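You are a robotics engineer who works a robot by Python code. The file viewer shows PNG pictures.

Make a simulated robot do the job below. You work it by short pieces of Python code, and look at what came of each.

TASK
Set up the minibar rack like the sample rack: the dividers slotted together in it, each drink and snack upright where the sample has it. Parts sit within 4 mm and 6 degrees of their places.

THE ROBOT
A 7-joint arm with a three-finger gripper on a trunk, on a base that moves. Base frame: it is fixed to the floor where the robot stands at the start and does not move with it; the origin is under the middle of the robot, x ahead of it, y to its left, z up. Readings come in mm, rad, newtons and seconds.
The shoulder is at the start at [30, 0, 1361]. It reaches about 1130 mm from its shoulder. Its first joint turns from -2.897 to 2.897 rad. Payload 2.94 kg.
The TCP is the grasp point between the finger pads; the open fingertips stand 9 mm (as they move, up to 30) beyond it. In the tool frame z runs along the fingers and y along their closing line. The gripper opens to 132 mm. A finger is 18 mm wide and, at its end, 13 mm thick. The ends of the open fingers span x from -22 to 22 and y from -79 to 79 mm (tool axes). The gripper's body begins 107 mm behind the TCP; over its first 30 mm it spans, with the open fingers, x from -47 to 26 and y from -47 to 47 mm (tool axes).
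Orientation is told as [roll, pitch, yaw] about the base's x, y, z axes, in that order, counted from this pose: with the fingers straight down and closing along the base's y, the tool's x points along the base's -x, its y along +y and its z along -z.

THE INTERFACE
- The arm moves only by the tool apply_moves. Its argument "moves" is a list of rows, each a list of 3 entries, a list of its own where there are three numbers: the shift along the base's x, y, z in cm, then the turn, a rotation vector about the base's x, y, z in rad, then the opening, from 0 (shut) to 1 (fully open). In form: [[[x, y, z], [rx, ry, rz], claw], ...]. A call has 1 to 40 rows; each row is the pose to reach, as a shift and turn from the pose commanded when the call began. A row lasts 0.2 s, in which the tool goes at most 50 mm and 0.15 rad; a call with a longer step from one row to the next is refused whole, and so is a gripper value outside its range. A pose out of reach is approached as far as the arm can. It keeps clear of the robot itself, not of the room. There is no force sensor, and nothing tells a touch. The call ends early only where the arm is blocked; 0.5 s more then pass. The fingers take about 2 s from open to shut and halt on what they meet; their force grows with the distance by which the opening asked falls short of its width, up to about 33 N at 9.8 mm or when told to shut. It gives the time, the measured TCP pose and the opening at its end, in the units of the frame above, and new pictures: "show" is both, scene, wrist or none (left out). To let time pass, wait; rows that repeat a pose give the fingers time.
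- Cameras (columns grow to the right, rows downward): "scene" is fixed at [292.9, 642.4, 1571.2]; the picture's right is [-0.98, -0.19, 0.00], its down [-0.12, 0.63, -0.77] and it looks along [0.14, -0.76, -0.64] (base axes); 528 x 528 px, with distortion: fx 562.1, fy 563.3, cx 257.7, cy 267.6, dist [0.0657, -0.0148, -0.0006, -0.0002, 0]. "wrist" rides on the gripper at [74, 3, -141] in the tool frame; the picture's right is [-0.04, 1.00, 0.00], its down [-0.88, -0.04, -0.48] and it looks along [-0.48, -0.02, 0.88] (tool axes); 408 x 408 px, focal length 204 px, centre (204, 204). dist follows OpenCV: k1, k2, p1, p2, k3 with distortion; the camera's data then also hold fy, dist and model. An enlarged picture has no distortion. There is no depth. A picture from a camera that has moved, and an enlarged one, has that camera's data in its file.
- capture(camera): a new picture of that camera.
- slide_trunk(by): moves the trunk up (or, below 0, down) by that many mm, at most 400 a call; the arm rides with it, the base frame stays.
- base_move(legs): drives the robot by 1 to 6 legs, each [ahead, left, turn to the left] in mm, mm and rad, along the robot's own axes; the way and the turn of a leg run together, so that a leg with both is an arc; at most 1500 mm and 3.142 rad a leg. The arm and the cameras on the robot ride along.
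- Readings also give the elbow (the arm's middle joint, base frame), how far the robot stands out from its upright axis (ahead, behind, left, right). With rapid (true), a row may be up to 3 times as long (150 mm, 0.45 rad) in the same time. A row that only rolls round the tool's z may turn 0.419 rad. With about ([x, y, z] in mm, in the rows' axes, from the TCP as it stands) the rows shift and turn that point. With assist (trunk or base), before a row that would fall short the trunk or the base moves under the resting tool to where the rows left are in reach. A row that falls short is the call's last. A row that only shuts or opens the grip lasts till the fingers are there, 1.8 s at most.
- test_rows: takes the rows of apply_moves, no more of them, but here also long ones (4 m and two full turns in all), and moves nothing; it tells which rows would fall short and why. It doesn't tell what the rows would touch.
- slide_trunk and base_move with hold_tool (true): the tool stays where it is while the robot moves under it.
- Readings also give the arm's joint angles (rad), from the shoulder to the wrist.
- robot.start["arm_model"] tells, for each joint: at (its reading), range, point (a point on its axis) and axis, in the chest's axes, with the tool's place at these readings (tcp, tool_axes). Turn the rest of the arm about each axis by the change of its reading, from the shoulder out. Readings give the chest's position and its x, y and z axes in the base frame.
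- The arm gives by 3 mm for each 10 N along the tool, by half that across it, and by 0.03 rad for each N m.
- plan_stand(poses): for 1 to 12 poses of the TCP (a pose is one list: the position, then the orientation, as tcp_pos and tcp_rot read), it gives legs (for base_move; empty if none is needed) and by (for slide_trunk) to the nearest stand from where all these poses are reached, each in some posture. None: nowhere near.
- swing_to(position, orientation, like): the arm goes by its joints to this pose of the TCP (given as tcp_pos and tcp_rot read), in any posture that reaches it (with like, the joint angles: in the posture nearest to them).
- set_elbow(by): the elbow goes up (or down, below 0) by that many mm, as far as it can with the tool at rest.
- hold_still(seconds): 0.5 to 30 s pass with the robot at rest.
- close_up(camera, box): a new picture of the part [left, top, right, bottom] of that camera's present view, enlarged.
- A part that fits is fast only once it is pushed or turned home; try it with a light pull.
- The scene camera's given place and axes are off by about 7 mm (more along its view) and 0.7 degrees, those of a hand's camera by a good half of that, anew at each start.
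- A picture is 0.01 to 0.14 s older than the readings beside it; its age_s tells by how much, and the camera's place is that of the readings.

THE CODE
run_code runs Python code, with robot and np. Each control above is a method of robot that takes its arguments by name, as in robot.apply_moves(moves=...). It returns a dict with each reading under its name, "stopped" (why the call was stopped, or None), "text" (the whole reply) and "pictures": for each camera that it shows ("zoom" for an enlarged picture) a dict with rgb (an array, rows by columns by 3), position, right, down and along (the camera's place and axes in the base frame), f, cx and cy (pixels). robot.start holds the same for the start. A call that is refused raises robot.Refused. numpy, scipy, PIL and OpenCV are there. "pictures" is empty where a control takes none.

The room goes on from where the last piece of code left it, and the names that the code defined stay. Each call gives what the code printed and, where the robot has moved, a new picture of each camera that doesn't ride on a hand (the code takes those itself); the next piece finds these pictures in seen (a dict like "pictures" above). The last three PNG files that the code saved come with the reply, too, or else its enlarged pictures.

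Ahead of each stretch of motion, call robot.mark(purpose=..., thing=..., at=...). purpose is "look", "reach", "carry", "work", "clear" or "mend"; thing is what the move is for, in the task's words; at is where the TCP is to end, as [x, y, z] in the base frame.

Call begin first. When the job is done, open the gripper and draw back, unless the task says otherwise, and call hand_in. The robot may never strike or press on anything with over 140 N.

Request:
begin()

```text
The code runs in /workdir/runs/start0.
time_s: 0.0
tcp_pos: [376.8, -373.4, 1167.7]
tcp_rot: [0.0, 0.002, 0.0]
finger_gap: 132.0
joint angles: [0.824, 0.194, 0.459, 1.803, 0.002, 0.682, -0.824]
elbow: [173.8, -157.2, 1731.5]
trunk travel left (down, up): [-424.0, 116.0]
robot x, y, heading: [0.0, 3.3, 0.002]
stands out: [444.0, 270.0, 270.0, 462.0]
chest position: [4.2, -3.0, 1359.9]
chest axes: [[1.0, 0.0, -0.0031], [0.0, 1.0, 0.0018], [0.0031, -0.0018, 1.0]]
at 0 s; pictures: scene
```

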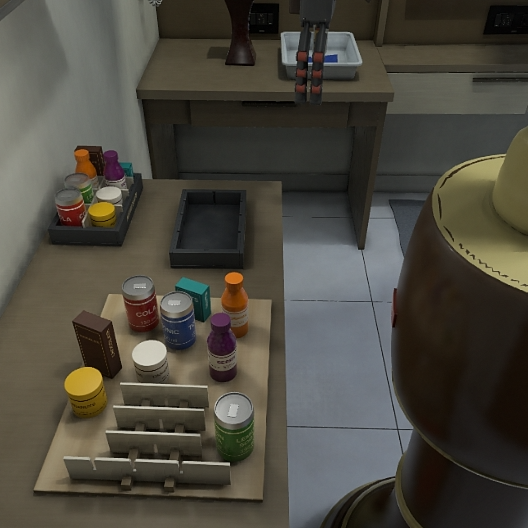

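```python
import numpy as np, cv2
from PIL import Image
print({k:v for k,v in robot.start.items() if k not in('pictures','text')})
print(robot.start['text'])
for k,p in robot.start['pictures'].items():
    print(k,{a:b for a,b in p.items() if a!='rgb'})
Z={}
for n,b in dict(sample=[40,135,160,255],rack=[155,175,265,285],items=[55,260,275,480]).items():
    r=robot.close_up(camera='scene',box=b)
    p=r['pictures']['zoom']; Z[n]=p
    print(p['rgb'].shape,{a:b for a,b in p.items() if a!='rgb'})
    Image.fromarray(p['rgb']).save(f'z_{n}.png')
```

```text
{'stopped': None, 'time_s': 0.0, 'tcp_pos': [376.8, -373.4, 1167.7], 'tcp_rot': [0.0, 0.002, 0.0], 'finger_gap': 132.0, 'joint angles': [0.824, 0.194, 0.459, 1.803, 0.002, 0.682, -0.824], 'elbow': [173.8, -157.2, 1731.5], 'trunk travel left (down, up)': [-424.0, 116.0], 'robot x, y, heading': [0.0, 3.3, 0.002], 'stands out': [444.0, 270.0, 270.0, 462.0], 'chest position': [4.2, -3.0, 1359.9], 'chest axes': [[1.0, 0.0, -0.0031], [0.0, 1.0, 0.0018], [0.0031, -0.0018, 1.0]], 'arm_model': {'at': [0.82345, 0.19408, 0.45972, 1.80293, 0.00105, 0.68295, -0.82414], 'range': [[-2.86234, 2.86234], [-1.46608, 2.05949], [-0.45379, 1.65806], [0.03491, 2.56563], [-2.86234, 2.86234], [-2.00713, 2.00713], [-3.00197, 3.00197]], 'point': [[26.3, 2.2, -176.8], [25.8, 2.5, 1.2], [54.4, -28.7, 220.7], [168.8, -152.4, 373.5], [247.7, -237.5, 297.9], [369.1, -368.1, 81.1], [369.4, -368.3, 11.1]], 'axis': [[0.0031, -0.0018, -1.0], [0.7335, 0.6797, 0.001], [0.7335, 0.6797, 0.001], [0.7335, 0.6797, 0.001], [0.4323, -0.4654, -0.7723], [0.734, 0.6791, 0.0017], [0.0049, -0.0029, -1.0]], 'slides': [False, False, False, False, False, False, False], 'tcp': [370.4, -368.9, -186.9], 'tool_axes': [[-1.0, 0.0002, -0.0049], [0.0002, 1.0, -0.0028], [0.0049, -0.0029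, -1.0]]}}
time_s: 0.0
tcp_pos: [376.8, -373.4, 1167.7]
tcp_rot: [0.0, 0.002, 0.0]
finger_gap: 132.0
joint angles: [0.824, 0.194, 0.459, 1.803, 0.002, 0.682, -0.824]
elbow: [173.8, -157.2, 1731.5]
trunk travel left (down, up): [-424.0, 116.0]
robot x, y, heading: [0.0, 3.3, 0.002]
stands out: [444.0, 270.0, 270.0, 462.0]
chest position: [4.2, -3.0, 1359.9]
chest axes: [[1.0, 0.0, -0.0031], [0.0, 1.0, 0.0018], [0.0031, -0.0018, 1.0]]
scene {'position': array([ 292.9,  642.4, 1571.2]), 'right': array([-0.9825, -0.186 ,  0.    ]), 'down': array([-0.1187,  0.6268, -0.7701]), 'along': array([ 0.1432, -0.7567, -0.6379]), 'f': 562.1, 'cx': 257.7, 'cy': 267.6, 'fy': 563.3, 'dist': array([ 0.0657, -0.0148, -0.0006, -0.0002,  0.    ]), 'model': 'radial', 'age_s': 0.051}
wrist {'position': array([ 303.1, -371.3, 1308.7]), 'right': array([ 0.0444,  0.9991, -0.0012]), 'down': array([ 0.8795, -0.0386,  0.4743]), 'along': array([ 0.4738, -0.0221, -0.8803]), 'f': 204.2, 'cx': 204.0, 'cy': 204.0, 'age_s': 0.032}
(528, 528, 3) {'position': array([ 292.9,  642.4, 1571.2]), 'right': array([-0.9825, -0.186 ,  0.    ]), 'down': array([-0.1187,  0.6268, -0.7701]), 'along': array([ 0.1432, -0.7567, -0.6379]), 'f': 2491.7, 'cx': 957.0, 'cy': 582.8, 'age_s': 0.051}
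(528, 528, 3) {'position': array([ 292.9,  642.4, 1571.2]), 'right': array([-0.9825, -0.186 ,  0.    ]), 'down': array([-0.1187,  0.6268, -0.7701]), 'along': array([ 0.1432, -0.7567, -0.6379]), 'f': 2702.3, 'cx': 492.6, 'cy': 444.0, 'age_s': 0.051}
(528, 528, 3) {'position': array([ 292.9,  642.4, 1571.2]), 'right': array([-0.9825, -0.186 ,  0.    ]), 'down': array([-0.1187,  0.6268, -0.7701]), 'along': array([ 0.1432, -0.7567, -0.6379]), 'f': 1359.7, 'cx': 486.1, 'cy': 18.8, 'age_s': 0.051}
at 0 s; pictures: z_sample.png, z_rack.png, z_items.png
```

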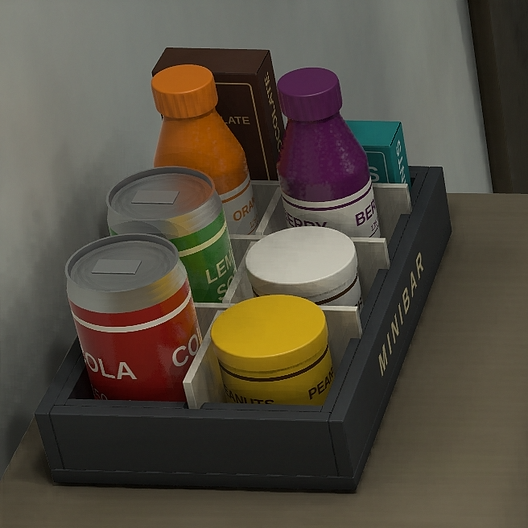

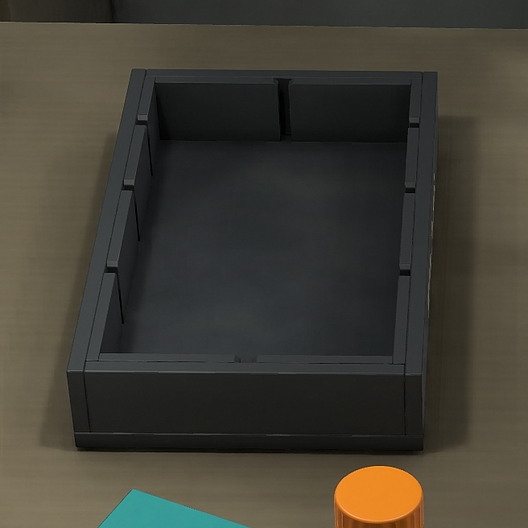

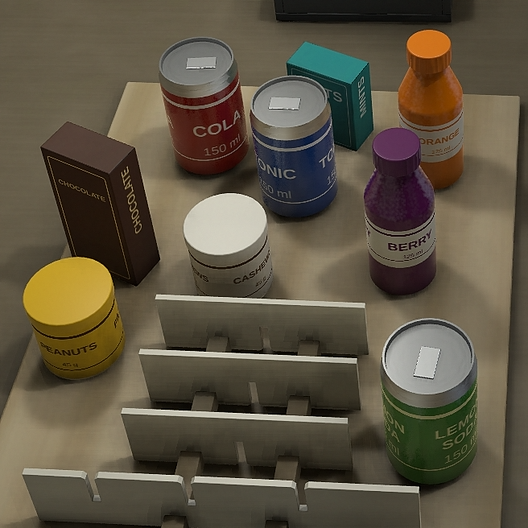

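```python
Image.fromarray(robot.start['pictures']['wrist']['rgb']).resize((816,816)).save('w0.png')
for n,b in dict(div=[50,345,250,515],div2=[100,370,220,490]).items():
    r=robot.close_up(camera='scene',box=b)
    p=r['pictures']['zoom']; Z[n]=p
    print(p['rgb'].shape,{a:b for a,b in p.items() if a!='rgb'})
    Image.fromarray(p['rgb']).resize((1056,1056),Image.LANCZOS).save(f'z_{n}.png')
```

```text
(528, 528, 3) {'position': array([ 292.9,  642.4, 1571.2]), 'right': array([-0.9825, -0.186 ,  0.    ]), 'down': array([-0.1187,  0.6268, -0.7701]), 'along': array([ 0.1432, -0.7567, -0.6379]), 'f': 1498.3, 'cx': 548.1, 'cy': -163.5, 'age_s': 0.051}
(528, 528, 3) {'position': array([ 292.9,  642.4, 1571.2]), 'right': array([-0.9825, -0.186 ,  0.    ]), 'down': array([-0.1187,  0.6268, -0.7701]), 'along': array([ 0.1432, -0.7567, -0.6379]), 'f': 2488.3, 'cx': 693.0, 'cy': -447.5, 'age_s': 0.051}
at 0 s; pictures: w0.png, z_div.png, z_div2.png
```

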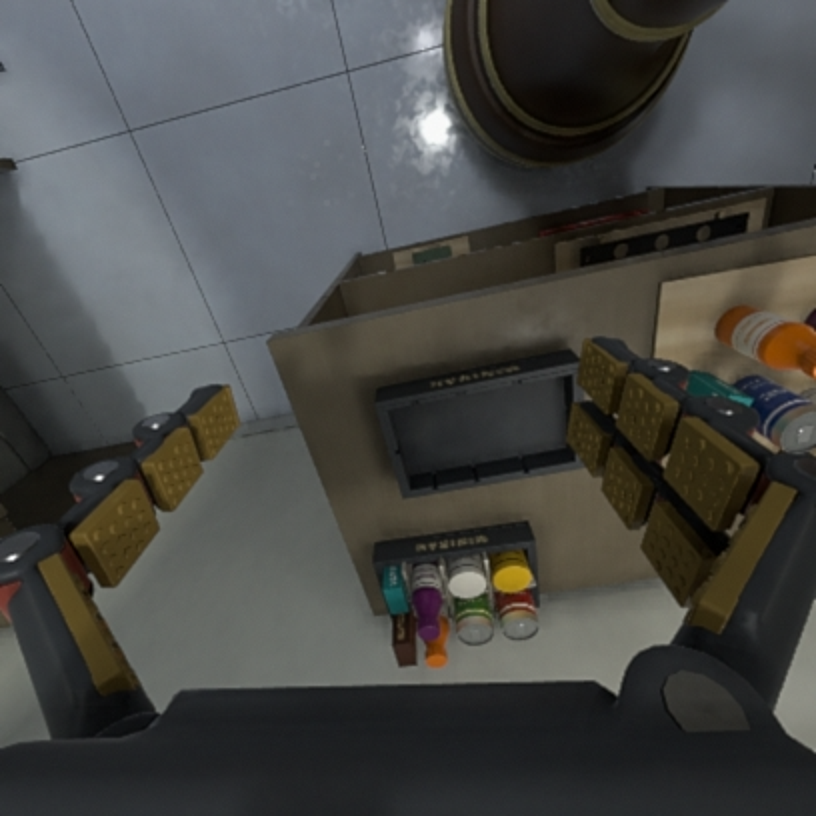

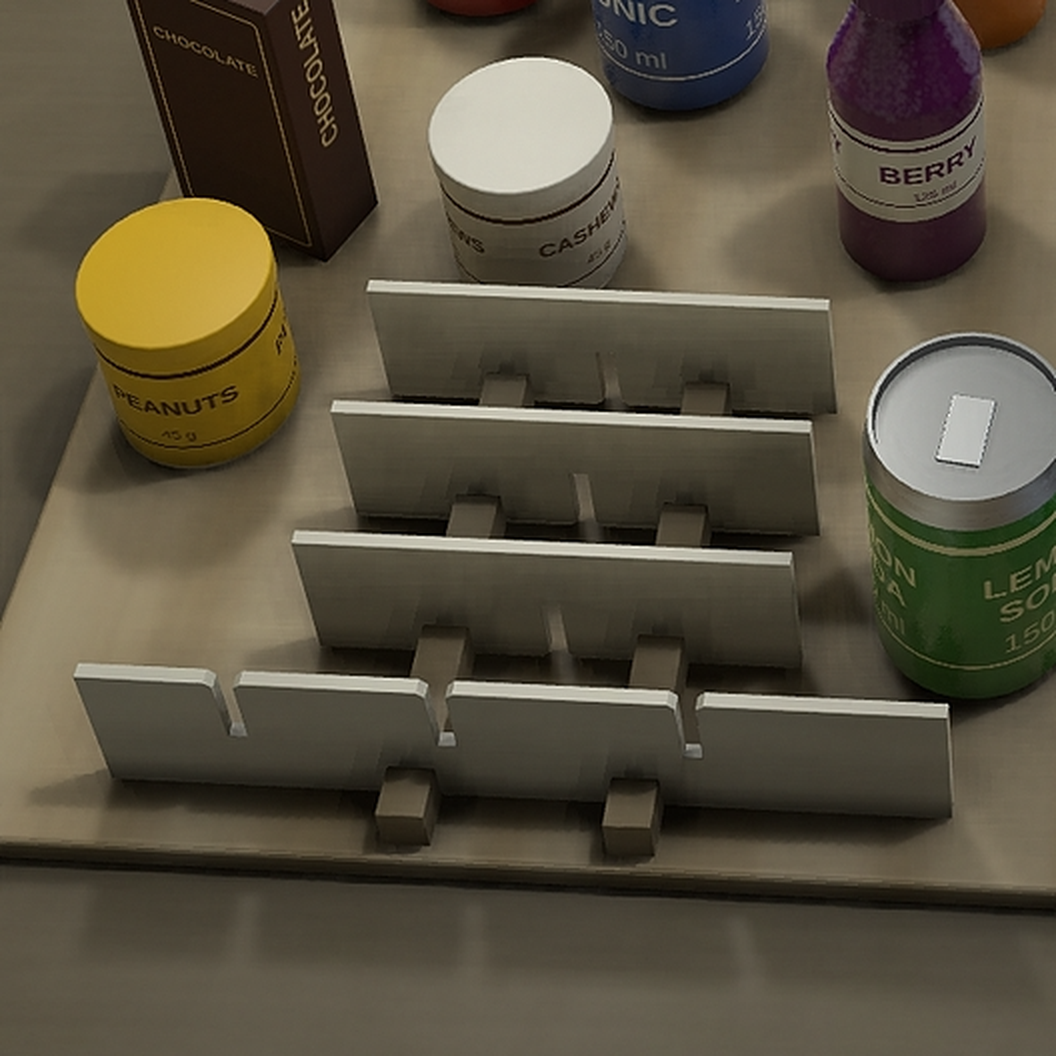

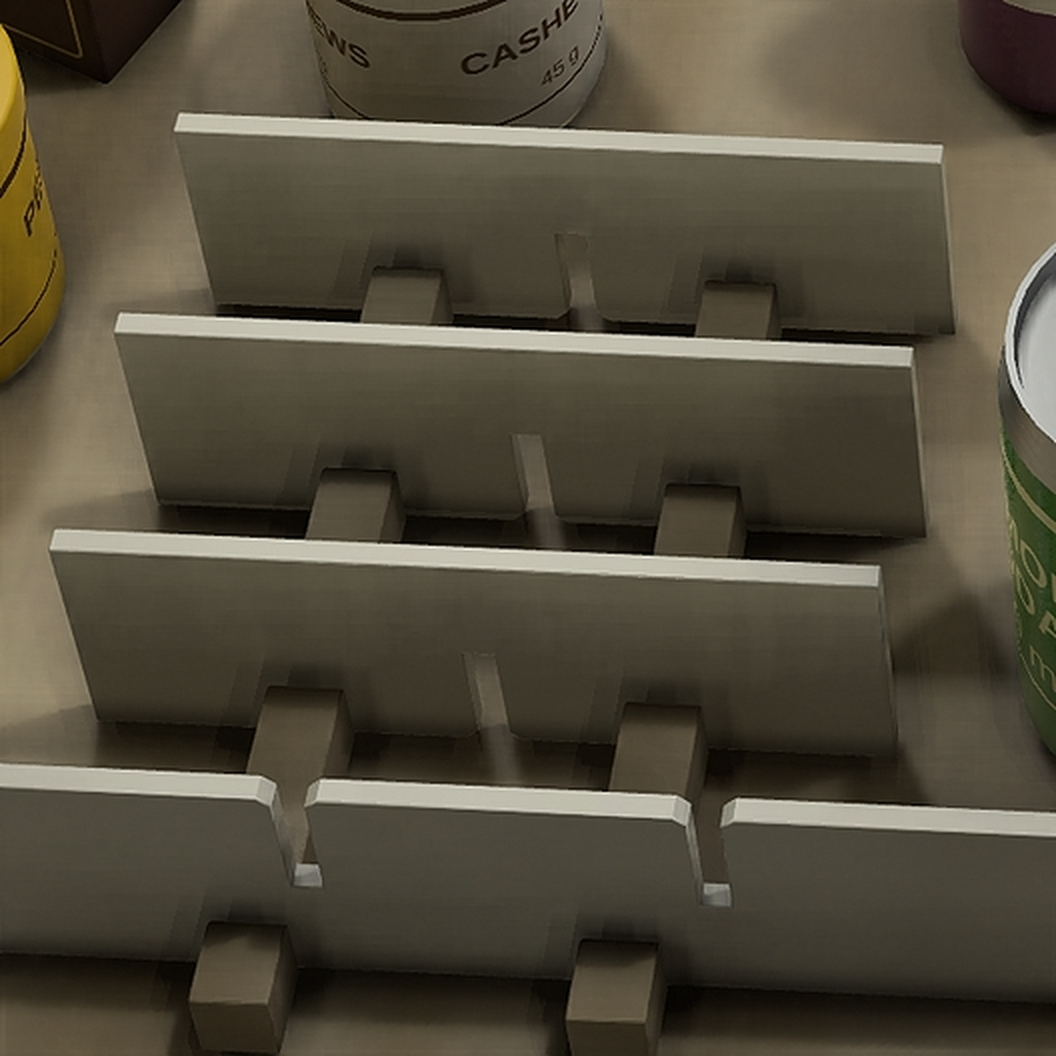

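```python
def zoom(cam,box,name,scale=2):
    r=robot.close_up(camera=cam,box=[int(v) for v in box])
    p=r['pictures']['zoom']; Z[name]=p
    im=Image.fromarray(p['rgb']); im=im.resize((im.width*scale,im.height*scale),Image.LANCZOS); im.save(f'z_{name}.png')
    p['scale']=scale
    return p
def ray(p,u,v,s=None):
    s=p.get('scale',1) if s is None else s
    u=(u+0.5)/s-0.5; v=(v+0.5)/s-0.5
    x=(u-p['cx'])/p['f']; y=(v-p['cy'])/p.get('fy',p['f'])
    if 'dist' in p:
        K=np.array([[p['f'],0,p['cx']],[0,p.get('fy',p['f']),p['cy']],[0,0,1]])
        x,y=cv2.undistortPoints(np.array([[[u,v]]],float),K,np.array(p['dist']))[0,0]
    d=np.array(p['along'])+x*np.array(p['right'])+y*np.array(p['down'])
    return np.array(p['position'],float),d/np.linalg.norm(d)
def onz(p,u,v,z,s=None):
    o,d=ray(p,u,v,s); return o+d*(z-o[2])/d[2]
def tri(*rays):
    A=np.zeros((3,3));b=np.zeros(3)
    for o,d in rays:
        M=np.eye(3)-np.outer(d,d);A+=M;b+=M@o
    X=np.linalg.solve(A,b)
    return X,[float(np.linalg.norm(np.cross(X-o,d))) for o,d in rays]
def proj(p,X,s=None):
    s=p.get('scale',1) if s is None else s
    d=np.array(X,float)-p['position']
    z=d@p['along'];u=p['cx']+p['f']*(d@p['right'])/z;v=p['cy']+p.get('fy',p['f'])*(d@p['down'])/z
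    return np.stack([(u+.5)*s-.5,(v+.5)*s-.5],-1)
np.set_printoptions(precision=2,suppress=True)
p=zoom('wrist',[180,160,300,280],'wrack',2);print(p['rgb'].shape,p['f'],p['cx'],p['cy'])
p=zoom('wrist',[180,250,275,345],'wsample',2)
p=zoom('scene',[160,178,256,274],'srack',2)
```

```text
(408, 408, 3) 694.4 81.6 149.6
at 0 s; pictures: z_wrack.png, z_wsample.png, z_srack.png
```

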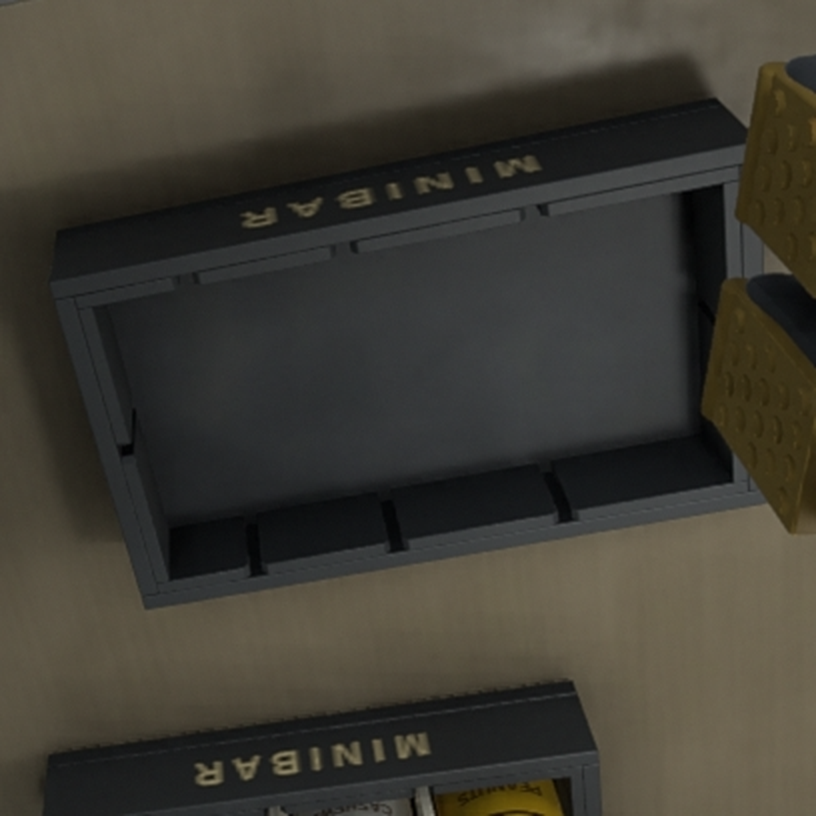

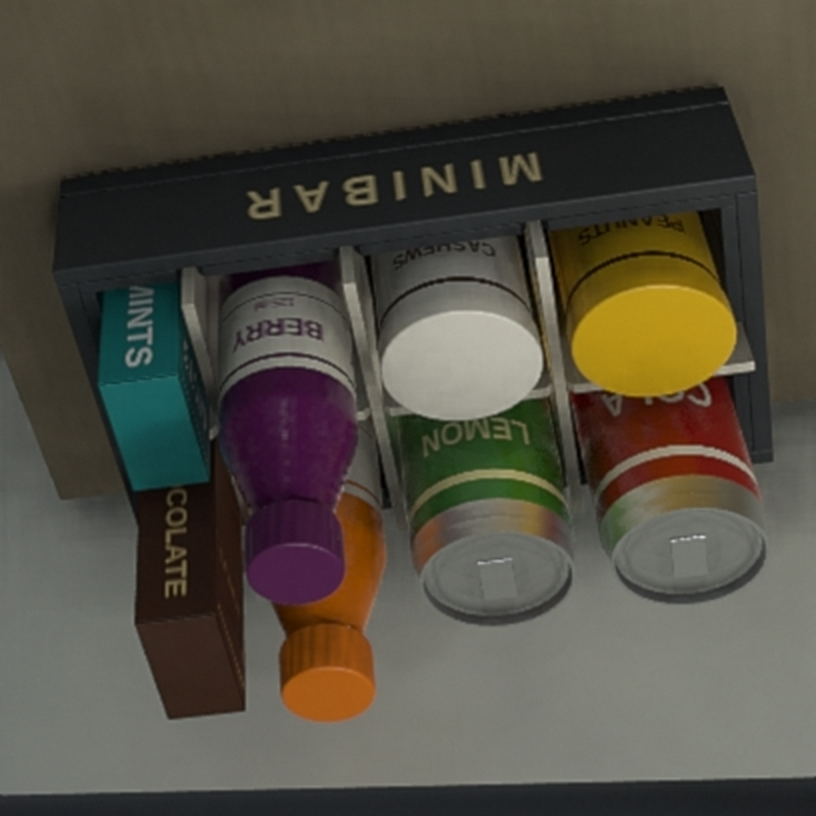

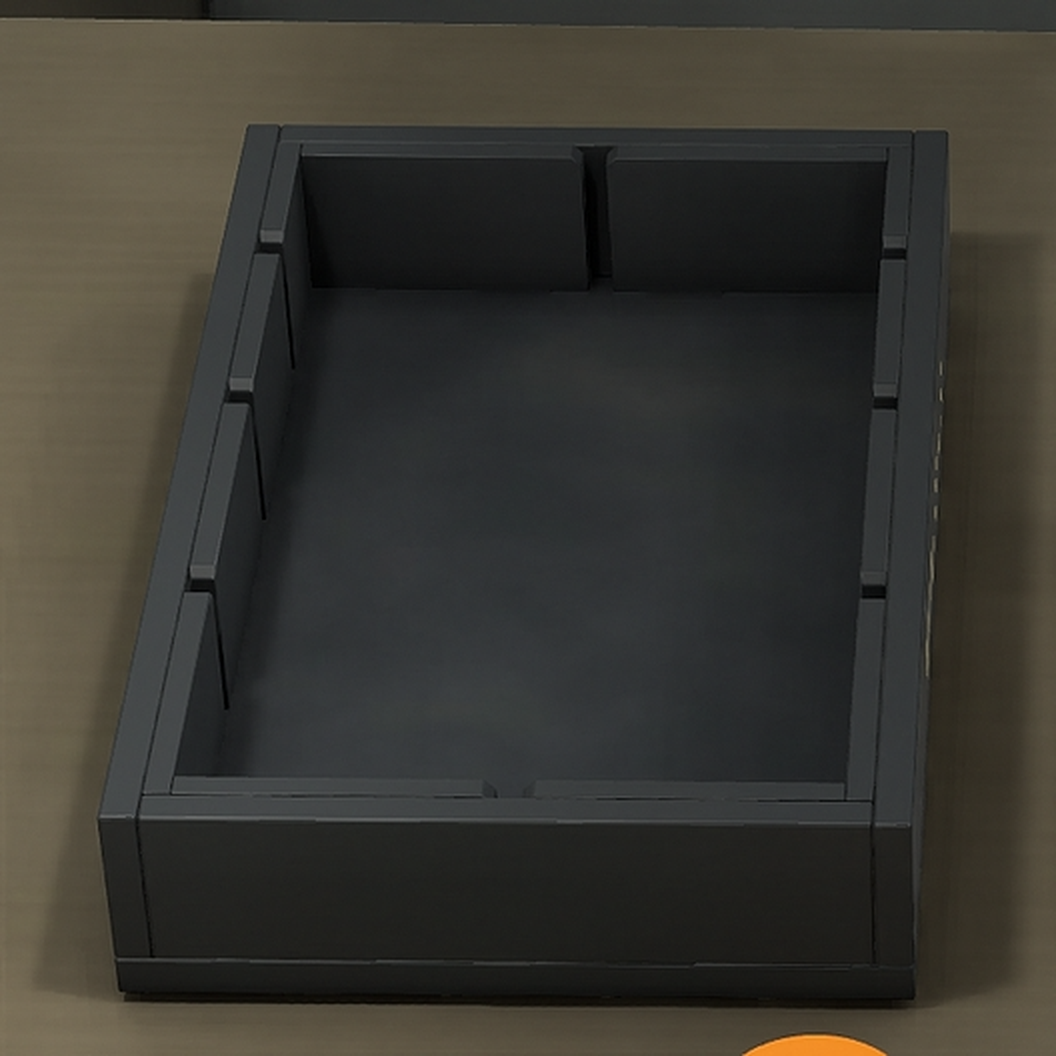

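```python
S=Z['srack'];W=Z['wrack']
pairs={'F-':((948,131),(52,284)),'B-':((249,125),(146,609)),
'gF1':((894,247),(186,281)),'gF2':((885,396),(343,249)),'gF3':((873,586),(533,211)),
'gB1':((270,241),(255,577)),'gB2':((240,391),(398,552)),'gB3':((201,579),(569,522)),'gE-':((595,152),(126,451)),
'botF+':((915,998),(716,99))}
for k,(a,b) in pairs.items():
    print(k,*tri(ray(S,*a),ray(W,*b)))
p=zoom('wrist',[318,118,408,238],'witems',2)
p=zoom('scene',[45,140,150,250],'ssample',2)
```

```text
F- [ 518.65 -418.92  897.83] [1.779196940873889, 1.779196940873906]
B- [ 660.03 -394.63  897.67] [1.4612192490327638, 1.4612192490328535]
gF1 [ 519.99 -374.11  897.83] [2.2291789496631886, 2.229178949663453]
gF2 [ 510.41 -321.89  898.2 ] [2.451721281380915, 2.4517212813808076]
gF3 [ 499.35 -260.45  898.47] [2.59750457002394, 2.5975045700237707]
gB1 [ 643.83 -352.65  899.02] [0.4543302346199862, 0.454330234620059]
gB2 [ 633.95 -299.53  899.69] [0.602642545155881, 0.6026425451557743]
gB3 [ 622.59 -237.69  900.47] [0.9152609191348191, 0.915260919134734]
gE- [ 587.65 -398.16  897.26] [1.914001701066206, 1.9140017010659813]
botF+ [ 477.75 -191.19  860.03] [2.2890259780037474, 2.28902597800353]
at 0 s; pictures: z_witems.png, z_ssample.png
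```

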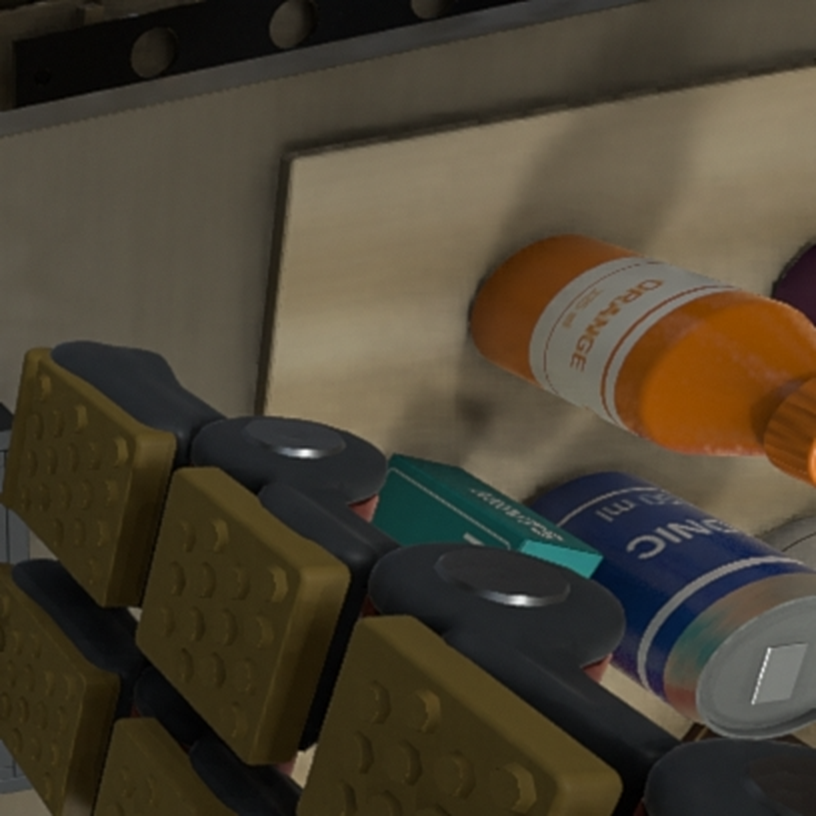

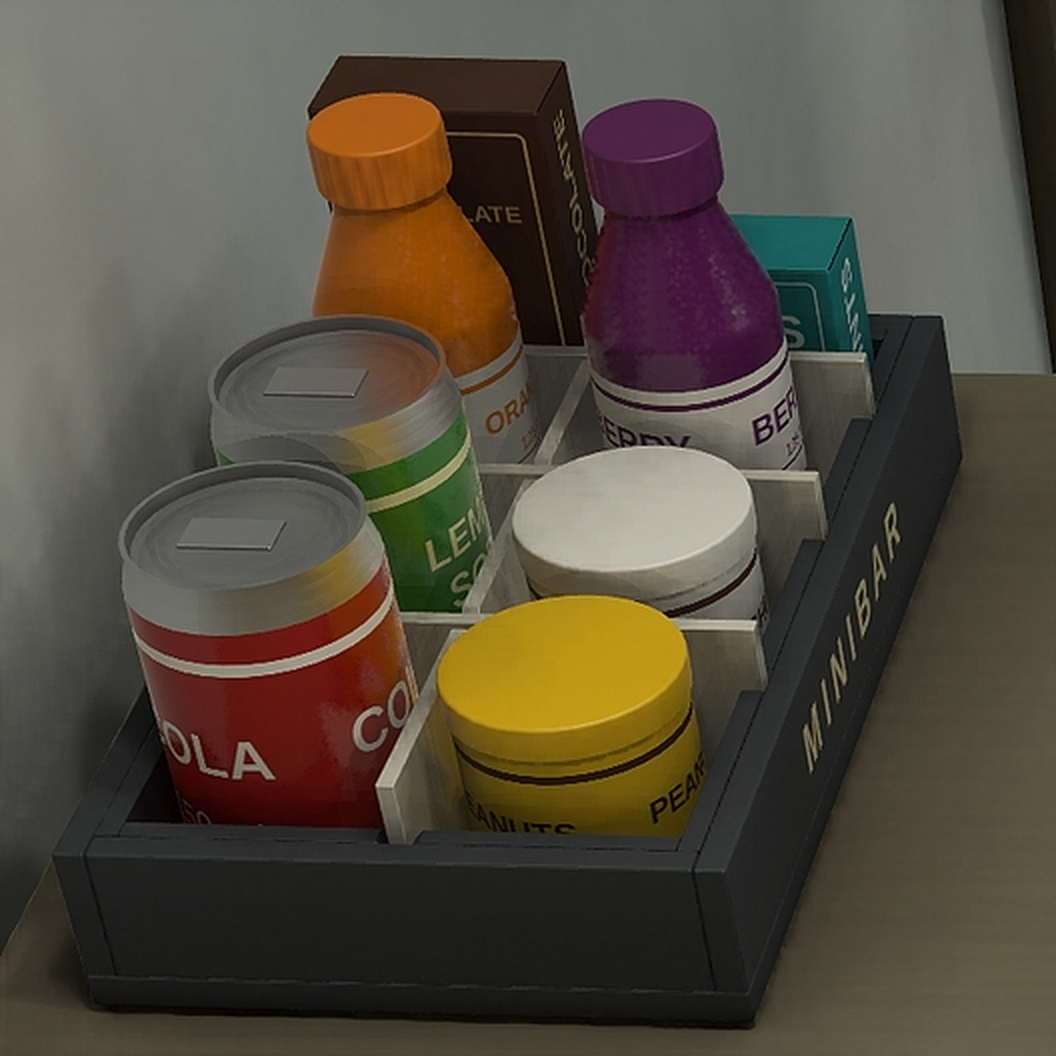

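```python
for n in('div','div2'):Z[n]['scale']=2
for n in('items','sample','rack'):Z[n]['scale']=1
print('board corner',*tri(ray(Z['items'],520,96),ray(Z['witems'],289,156)))
print('tonic tab',*tri(ray(Z['items'],285,103),ray(Z['witems'],778,673)))
print('mint',*tri(ray(Z['items'],370,62),ray(Z['witems'],524,541)))
D=Z['div']
def vert(p,bot,top,z):
    B=onz(p,*bot,z);X,e=tri((B,np.array([0,0,1.])),ray(p,*top));return B,X,e
zb=863
for n,b,t in [('L+',(113,779),(75,678)),('L-',(951,818),(948,717)),('S3+',(320,646),(292,544)),('S3-',(800,668),(792,564)),('S2+',(357,515),(331,413)),('S2-',(818,535),(811,433)),('S1+',(391,397),(368,292)),('S1-',(836,414),(829,310))]:
    print(n,*vert(D,b,t,zb))
zt=913
for n,uv in dict(Lp=(76,671),s1=(225,679),s2=(439,689),s3=(688,699),Lm=(948,710)).items(): print(n,onz(D,*uv,zt))
print('thick',onz(D,948,704,zt)-onz(D,948,717,zt))
SS=Z['ssample'];WS=Z['wsample']
for k,(a,b) in dict(cola=((231,533),(689,556)),lemon=((314,381),(497,578)),pea=((564,663),(654,341)),cash=((633,509),(462,365)),berry=((651,132),(295,572)),orange=((376,125),(328,692)),chocF=((566,61),(136,623)),chocB=((340,56),(168,718)),chocF2=((542,112),(221,616)),mintF=((851,217),(102,385)),mintF2=((829,269),(178,375)),Fp=((724,872),(755,177)),Fm=((943,317),(54,271)),Bp=((53,856),(773,461)),Lend=((386,785),(754,367))).items():
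    print(k,*tri(ray(SS,*a),ray(WS,*b)))
```

```text
board corner [ 405.51 -108.5   865.19] [3.320348177630895, 3.320348177630907]
tonic tab [543.55  22.75 954.66] [2.048468293841868, 2.048468293842045]
mint [506.01 -50.31 933.9 ] [1.6833715344780114, 1.683371534478238]
L+ [616.99 285.69 863.  ] [616.87 285.58 909.27] [0.16169621993771452, 0.16169621993770691]
L- [403.56 256.2  863.  ] [403.22 256.1  909.63] [0.3564630698880873, 0.35646306988805276]
S3+ [579.54 239.51 863.  ] [579.35 239.38 909.15] [0.2259849824708324, 0.22598498247098894]
S3- [452.29 222.1  863.  ] [451.85 221.93 910.14] [0.4701427649035794, 0.47014276490379087]
S2+ [585.08 199.01 863.  ] [584.96 198.93 908.91] [0.14385142905615797, 0.14385142905616546]
S2- [458.11 181.53 863.  ] [457.7  181.38 908.92] [0.43280504972562206, 0.4328050497257026]
S1+ [590.27 159.66 863.  ] [589.98 159.48 909.88] [0.3354238325797757, 0.3354238325797172]
S1- [463.36 141.63 863.  ] [463.05 141.52 909.65] [0.3290515365814689, 0.32905153658159064]
Lp [615.54 285.64 913.  ]
s1 [578.69 280.9  913.  ]
s2 [526.21 273.74 913.  ]
s3 [465.64 265.03 913.  ]
Lm [402.73 256.14 913.  ]
thick [ 0.78 -3.41  0.  ]
cola [ 851.04 -239.7   954.7 ] [0.8078413485378537, 0.8078413485375705]
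lemon [ 860.89 -301.38  954.13] [0.8153339401011566, 0.8153339401011476]
pea [ 786.53 -249.07  923.92] [0.8884751618543402, 0.8884751618545298]
cash [ 796.17 -310.5   923.27] [0.876636593492796, 0.8766365934927198]
berry [ 804.59 -367.74  985.87] [0.2385625484874757, 0.238562548487464]
orange [ 865.69 -358.68  986.14] [0.3739968298551843, 0.3739968298553115]
chocF [ 848.26 -418.38  973.12] [0.21592934735353325, 0.21592934735382097]
chocB [ 901.04 -411.17  972.89] [0.2984143497385303, 0.29841434973832365]
chocF2 [ 842.46 -391.21  974.95] [0.0353151614456947, 0.03531516144576755]
mintF [ 787.4  -426.94  933.49] [0.6863721344291089, 0.6863721344293165]
mintF2 [ 783.56 -402.39  933.64] [0.7352725198021137, 0.7352725198020799]
Fp [ 740.93 -214.77  899.54] [1.0465156576461414, 1.0465156576460062]
Fm [ 775.58 -444.1   897.98] [0.7024527432497452, 0.7024527432498152]
Bp [ 882.13 -193.82  899.73] [0.8064449210929608, 0.8064449210927039]
Lend [ 812.28 -211.84  914.63] [0.824196243264673, 0.8241962432647043]
at 0 s; pictures: none, as the robot has not moved
```

```python
from scipy.spatial.transform import Rotation as Ro
I=Z['items']
for k,(u,v,z) in dict(cola=(199,62,953),tonic=(289,104,953),lemon=(428,358,953),pea=(69,290,922),cash=(225,223,922),berry=(397,141,984),orange=(429,42,984),m1=(306,42,932),m2=(370,62,932),m3=(352,83,932),m4=(287,62,932),c1=(68,122,972),c2=(135,146,972),c3=(109,176,972),c4=(41,151,972)).items(): print(k,onz(I,u,v,z))
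R0=np.diag([-1.,1,-1])
def Rt(rpy): return Ro.from_euler('xyz',rpy).as_matrix()@R0
cmd=dict(p=np.array(robot.start['tcp_pos'],float),R=Ro.from_euler('xyz',robot.start['tcp_rot']),g=132.)
last=robot.start
LOG=[]
def build(wps,v=45.,vend=10.,acc=14.,blend=40.,w=0.13,v0=10.):
    """wps: list of (pos, yaw_deg or Rotation, gap_mm[, vmax]); returns rows along a blended path"""
    P=[cmd['p']];Rr=[cmd['R']];G=[cmd['g']];V=[]
    for q in wps:
        P.append(np.array(q[0],float));Rr.append(q[1] if isinstance(q[1],Ro) else Ro.from_euler('z',q[1],degrees=True));G.append(float(q[2]));V.append(q[3] if len(q)>3 else v)
    rv=[(r*cmd['R'].inv()).as_rotvec() for r in Rr]
    for i in range(1,len(rv)):
        alt=rv[i]-2*np.pi*rv[i]/max(np.linalg.norm(rv[i]),1e-9)
        if np.linalg.norm(alt-rv[i-1])<np.linalg.norm(rv[i]-rv[i-1]): rv[i]=alt
    X=[np.r_[P[i],rv[i],G[i]] for i in range(len(P))]
    pts=[X[0]];vs=[V[0]]
    def line(a,b,vv):
        for t in np.linspace(0,1,101)[1:]: pts.append(a+(b-a)*t);vs.append(vv)
    cur=X[0]
    for i in range(1,len(X)):
        if i==len(X)-1: line(cur,X[i],V[i-1]);break
        l1=np.linalg.norm(X[i][:3]-X[i-1][:3]);l2=np.linalg.norm(X[i+1][:3]-X[i][:3])
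        b=min(blend,l1*.45,l2*.45)
        A=X[i]+(X[i-1]-X[i])*b/max(l1,1e-6);B=X[i]+(X[i+1]-X[i])*b/max(l2,1e-6)
        line(cur,A,V[i-1])
        for t in np.linspace(0,1,41)[1:]: pts.append((1-t)**2*A+2*t*(1-t)*X[i]+t*t*B);vs.append(V[i-1]*(1-t)+V[i]*t)
        cur=B
    pts=np.array(pts);vs=np.array(vs);d=np.diff(pts,axis=0)
    ds=np.maximum(np.maximum(np.linalg.norm(d[:,:3],axis=1),np.linalg.norm(d[:,3:6],axis=1)*45/w),1e-6)
    s=np.r_[0,np.cumsum(ds)]
    vl=vs.copy();vl[0]=min(vl[0],v0);vl[-1]=min(vl[-1],vend)
    for i in range(1,len(vl)): vl[i]=min(vl[i],np.sqrt(vl[i-1]**2+2*acc*ds[i-1]))
    for i in range(len(vl)-2,-1,-1): vl[i]=min(vl[i],np.sqrt(vl[i+1]**2+2*acc*ds[i]))
    T=np.r_[0,np.cumsum(ds/((vl[1:]+vl[:-1])/2))]
    n=max(1,int(np.ceil(T[-1])))
    tt=np.linspace(0,T[-1],n+1)[1:]
    Y=np.stack([np.interp(tt,T,pts[:,k]) for k in range(7)],1)
    return [[[float(a) for a in (y[:3]-cmd['p'])/10],[float(a) for a in y[3:6]],float(np.clip(y[6]/132,0,1))] for y in Y]
def run(rows,show='none'):
    global last
    r=robot.apply_moves(moves=rows,show=show) if show!='none' else robot.apply_moves(moves=rows)
    e=rows[-1]
    cmd['p']=cmd['p']+np.array(e[0])*10;cmd['R']=Ro.from_rotvec(e[1])*cmd['R'];cmd['g']=e[2]*132
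    last=r
    print('n',len(rows),'t',r['time_s'],'stopped',r['stopped'],'tcp',r['tcp_pos'],'rot',np.degrees(r['tcp_rot']),'gap',r['finger_gap'],'| cmd',cmd['p'],cmd['R'].as_euler('xyz',degrees=True))
    if r['stopped']: print(r['text'])
    return r
def go(wps,**k): return run(build(wps,**k))
def grip(g): return run([[[0,0,0],[0,0,0],g/132]])
for tgt,yaw in [((510,271,895),8),((570,-295,900),-80),((610,-250,935),10),((680,90,950),-20),((615,-370,960),10)]:
    rows=[[[float(a) for a in (np.array(tgt)-cmd['p'])/10],[0,0,float(np.radians(yaw))],0.3]]
    print(robot.test_rows(moves=rows)['text'])
```

```text
cola [616.65  -8.6  953.  ]
tonic [543.53  20.32 953.  ]
lemon [408.77 201.19 953.  ]
pea [638.14 171.09 922.  ]
cash [563.45 102.36 922.  ]
berry [456.42  70.92 984.  ]
orange [457.45 -23.41 984.  ]
m1 [559.28 -65.85 932.  ]
m2 [508.41 -53.29 932.  ]
m3 [515.2  -29.51 932.  ]
m4 [566.29 -42.33 932.  ]
c1 [668.33  81.42 972.  ]
c2 [618.52  93.76 972.  ]
c3 [624.23 120.92 972.  ]
c4 [673.96 108.69 972.  ]
every row is in reach
every row is in reach
every row is in reach
every row is in reach
every row is in reach
at 0 s; pictures: scene
```

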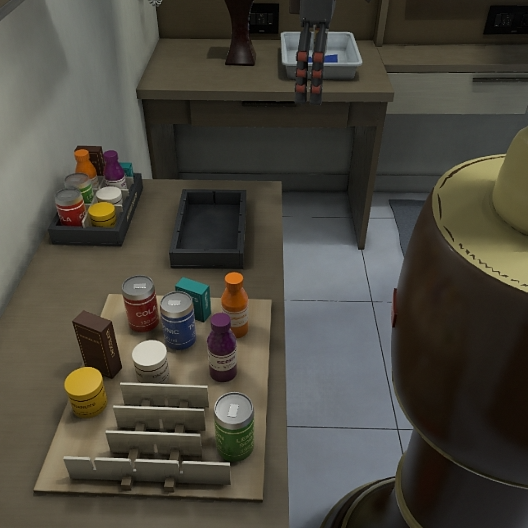

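```python
def state(): return dict(p=np.array(last['tcp_pos']),R=Rt(last['tcp_rot']),gap=last['finger_gap'])
_z=zoom
def zoom(cam,box,name,scale=2,save=True):
    r=robot.close_up(camera=cam,box=[int(v) for v in box])
    p=r['pictures']['zoom']; Z[name]=p
    p['scale']=scale;p['st']=state();p['cam']=cam
    if save: show(name)
    return p
def show(name):
    p=Z[name];im=Image.fromarray(p['rgb']); im=im.resize((im.width*p['scale'],im.height*p['scale']),Image.LANCZOS); im.save(f'z_{name}.png')
for n in Z:
    Z[n]['st']=state();Z[n]['cam']='wrist' if n[0]=='w' else 'scene'
zoom('scene',[265,20,355,110],'sg0',save=False)
zoom('wrist',[0,0,408,408],'w0',save=False)
robot.mark(purpose='reach',thing='long divider',at=[510,271,895])
go([((445,-110,1085),3,125)])
zoom('wrist',[0,0,408,408],'w1',scale=3)
zoom('scene',[205,60,315,170],'sg1')
```

```text
n 9 t 3.0 stopped None tcp [445.2, -109.4, 1087.8] rot [ 0.17 -0.11  2.81] gap 124.7 | cmd [ 445. -110. 1085.] [0. 0. 3.]
at 3 s; pictures: scene, z_w1.png, z_sg1.png
```

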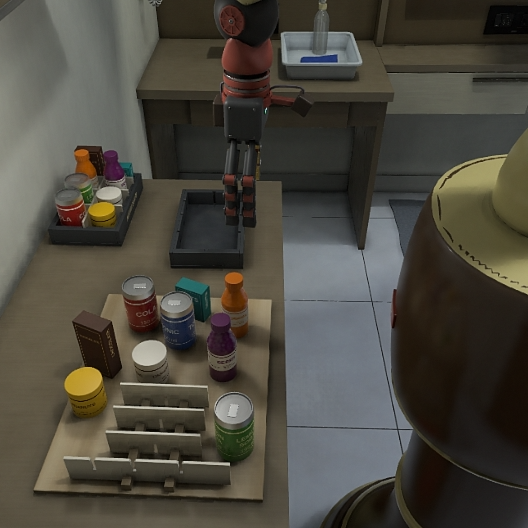

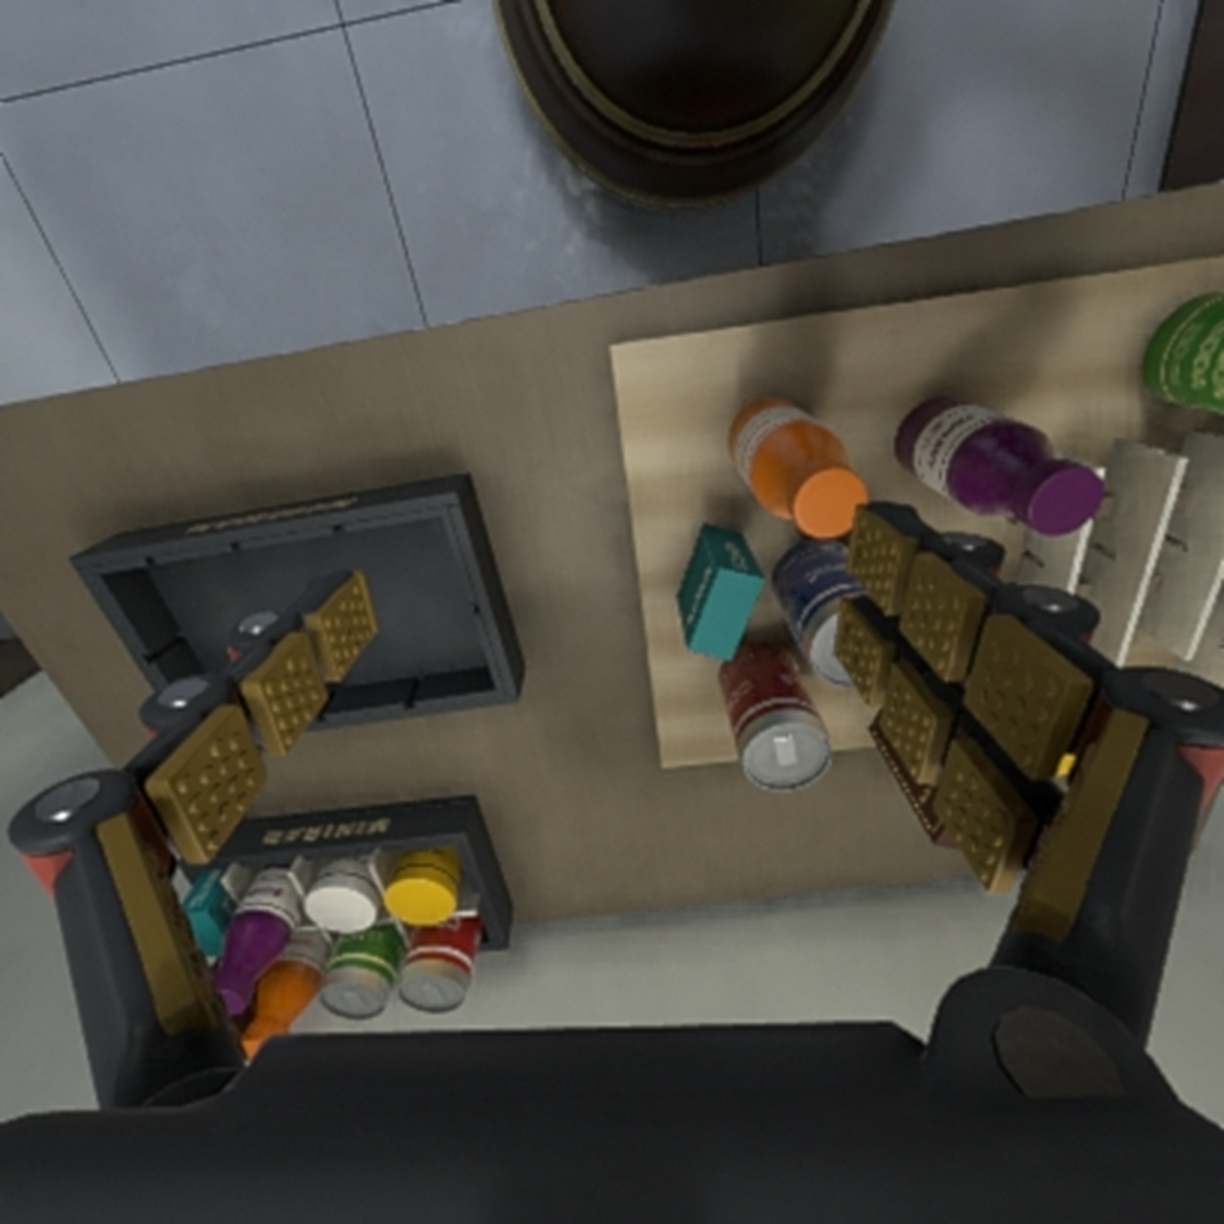

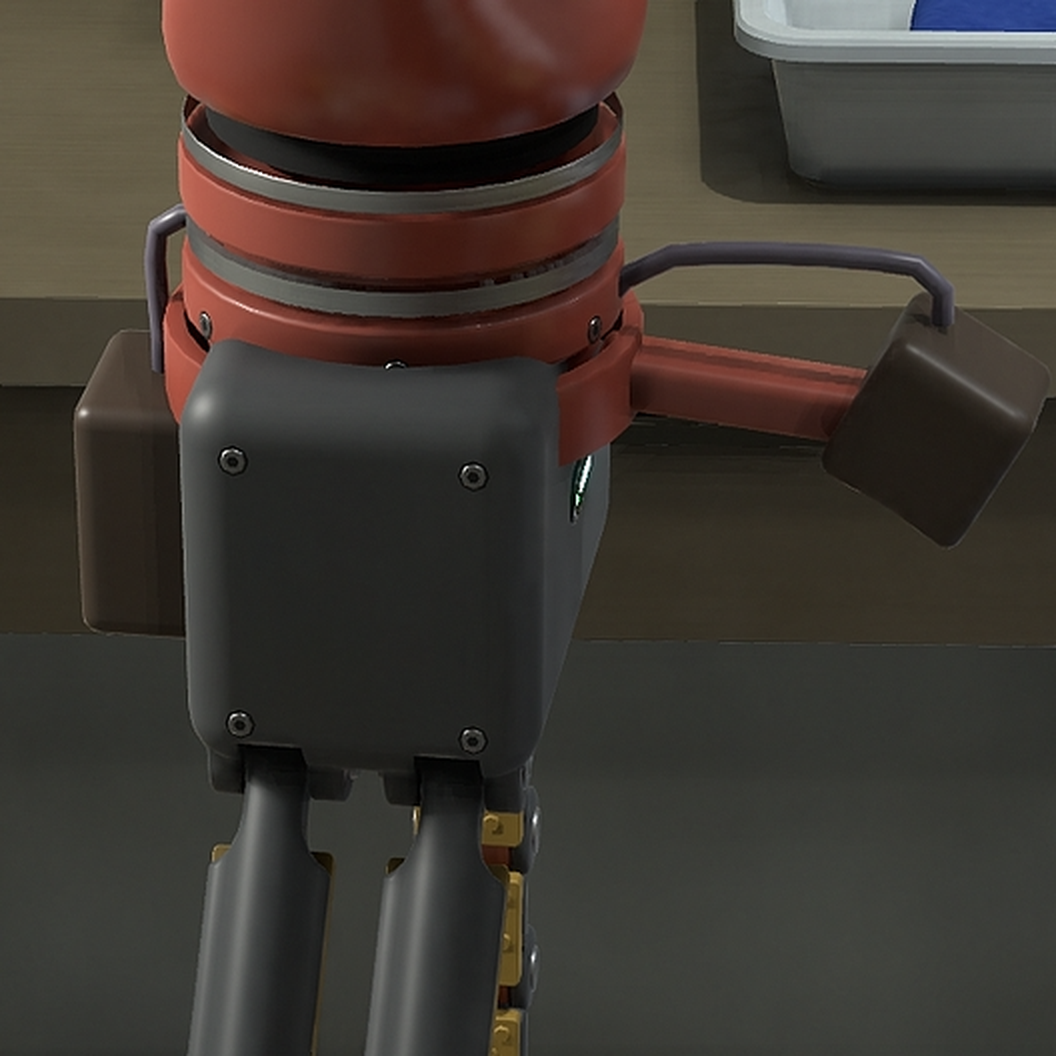

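```python
print(last['text'])
zoom('wrist',[20,130,180,290],'w1rack',scale=3)
zoom('wrist',[195,105,375,285],'w1items',scale=3)
zoom('scene',[195,140,285,230],'sg1b')
zoom('wrist',[50,250,180,380],'w1sample',scale=3,save=False)
```

```text
time_s: 3.0
tcp_pos: [445.2, -109.4, 1087.8]
tcp_rot: [0.003, -0.002, 0.049]
finger_gap: 124.7
joint angles: [0.262, 0.147, 0.606, 1.963, 0.01, 0.421, -0.319]
elbow: [234.8, -56.8, 1713.2]
joints allow a turn about the tool's z of: [3.316, -2.618]
trunk travel left (down, up): [-424.0, 116.0]
robot x, y, heading: [0.0, 3.3, 0.002]
stands out: [505.0, 270.0, 272.0, 270.0]
chest position: [5.5, 1.2, 1358.8]
chest axes: [[1.0, 0.0, -0.0037], [0.0, 1.0, -0.0001], [0.0037, 0.0001, 1.0]]
at 3 s; pictures: z_w1rack.png, z_w1items.png, z_sg1b.png
```

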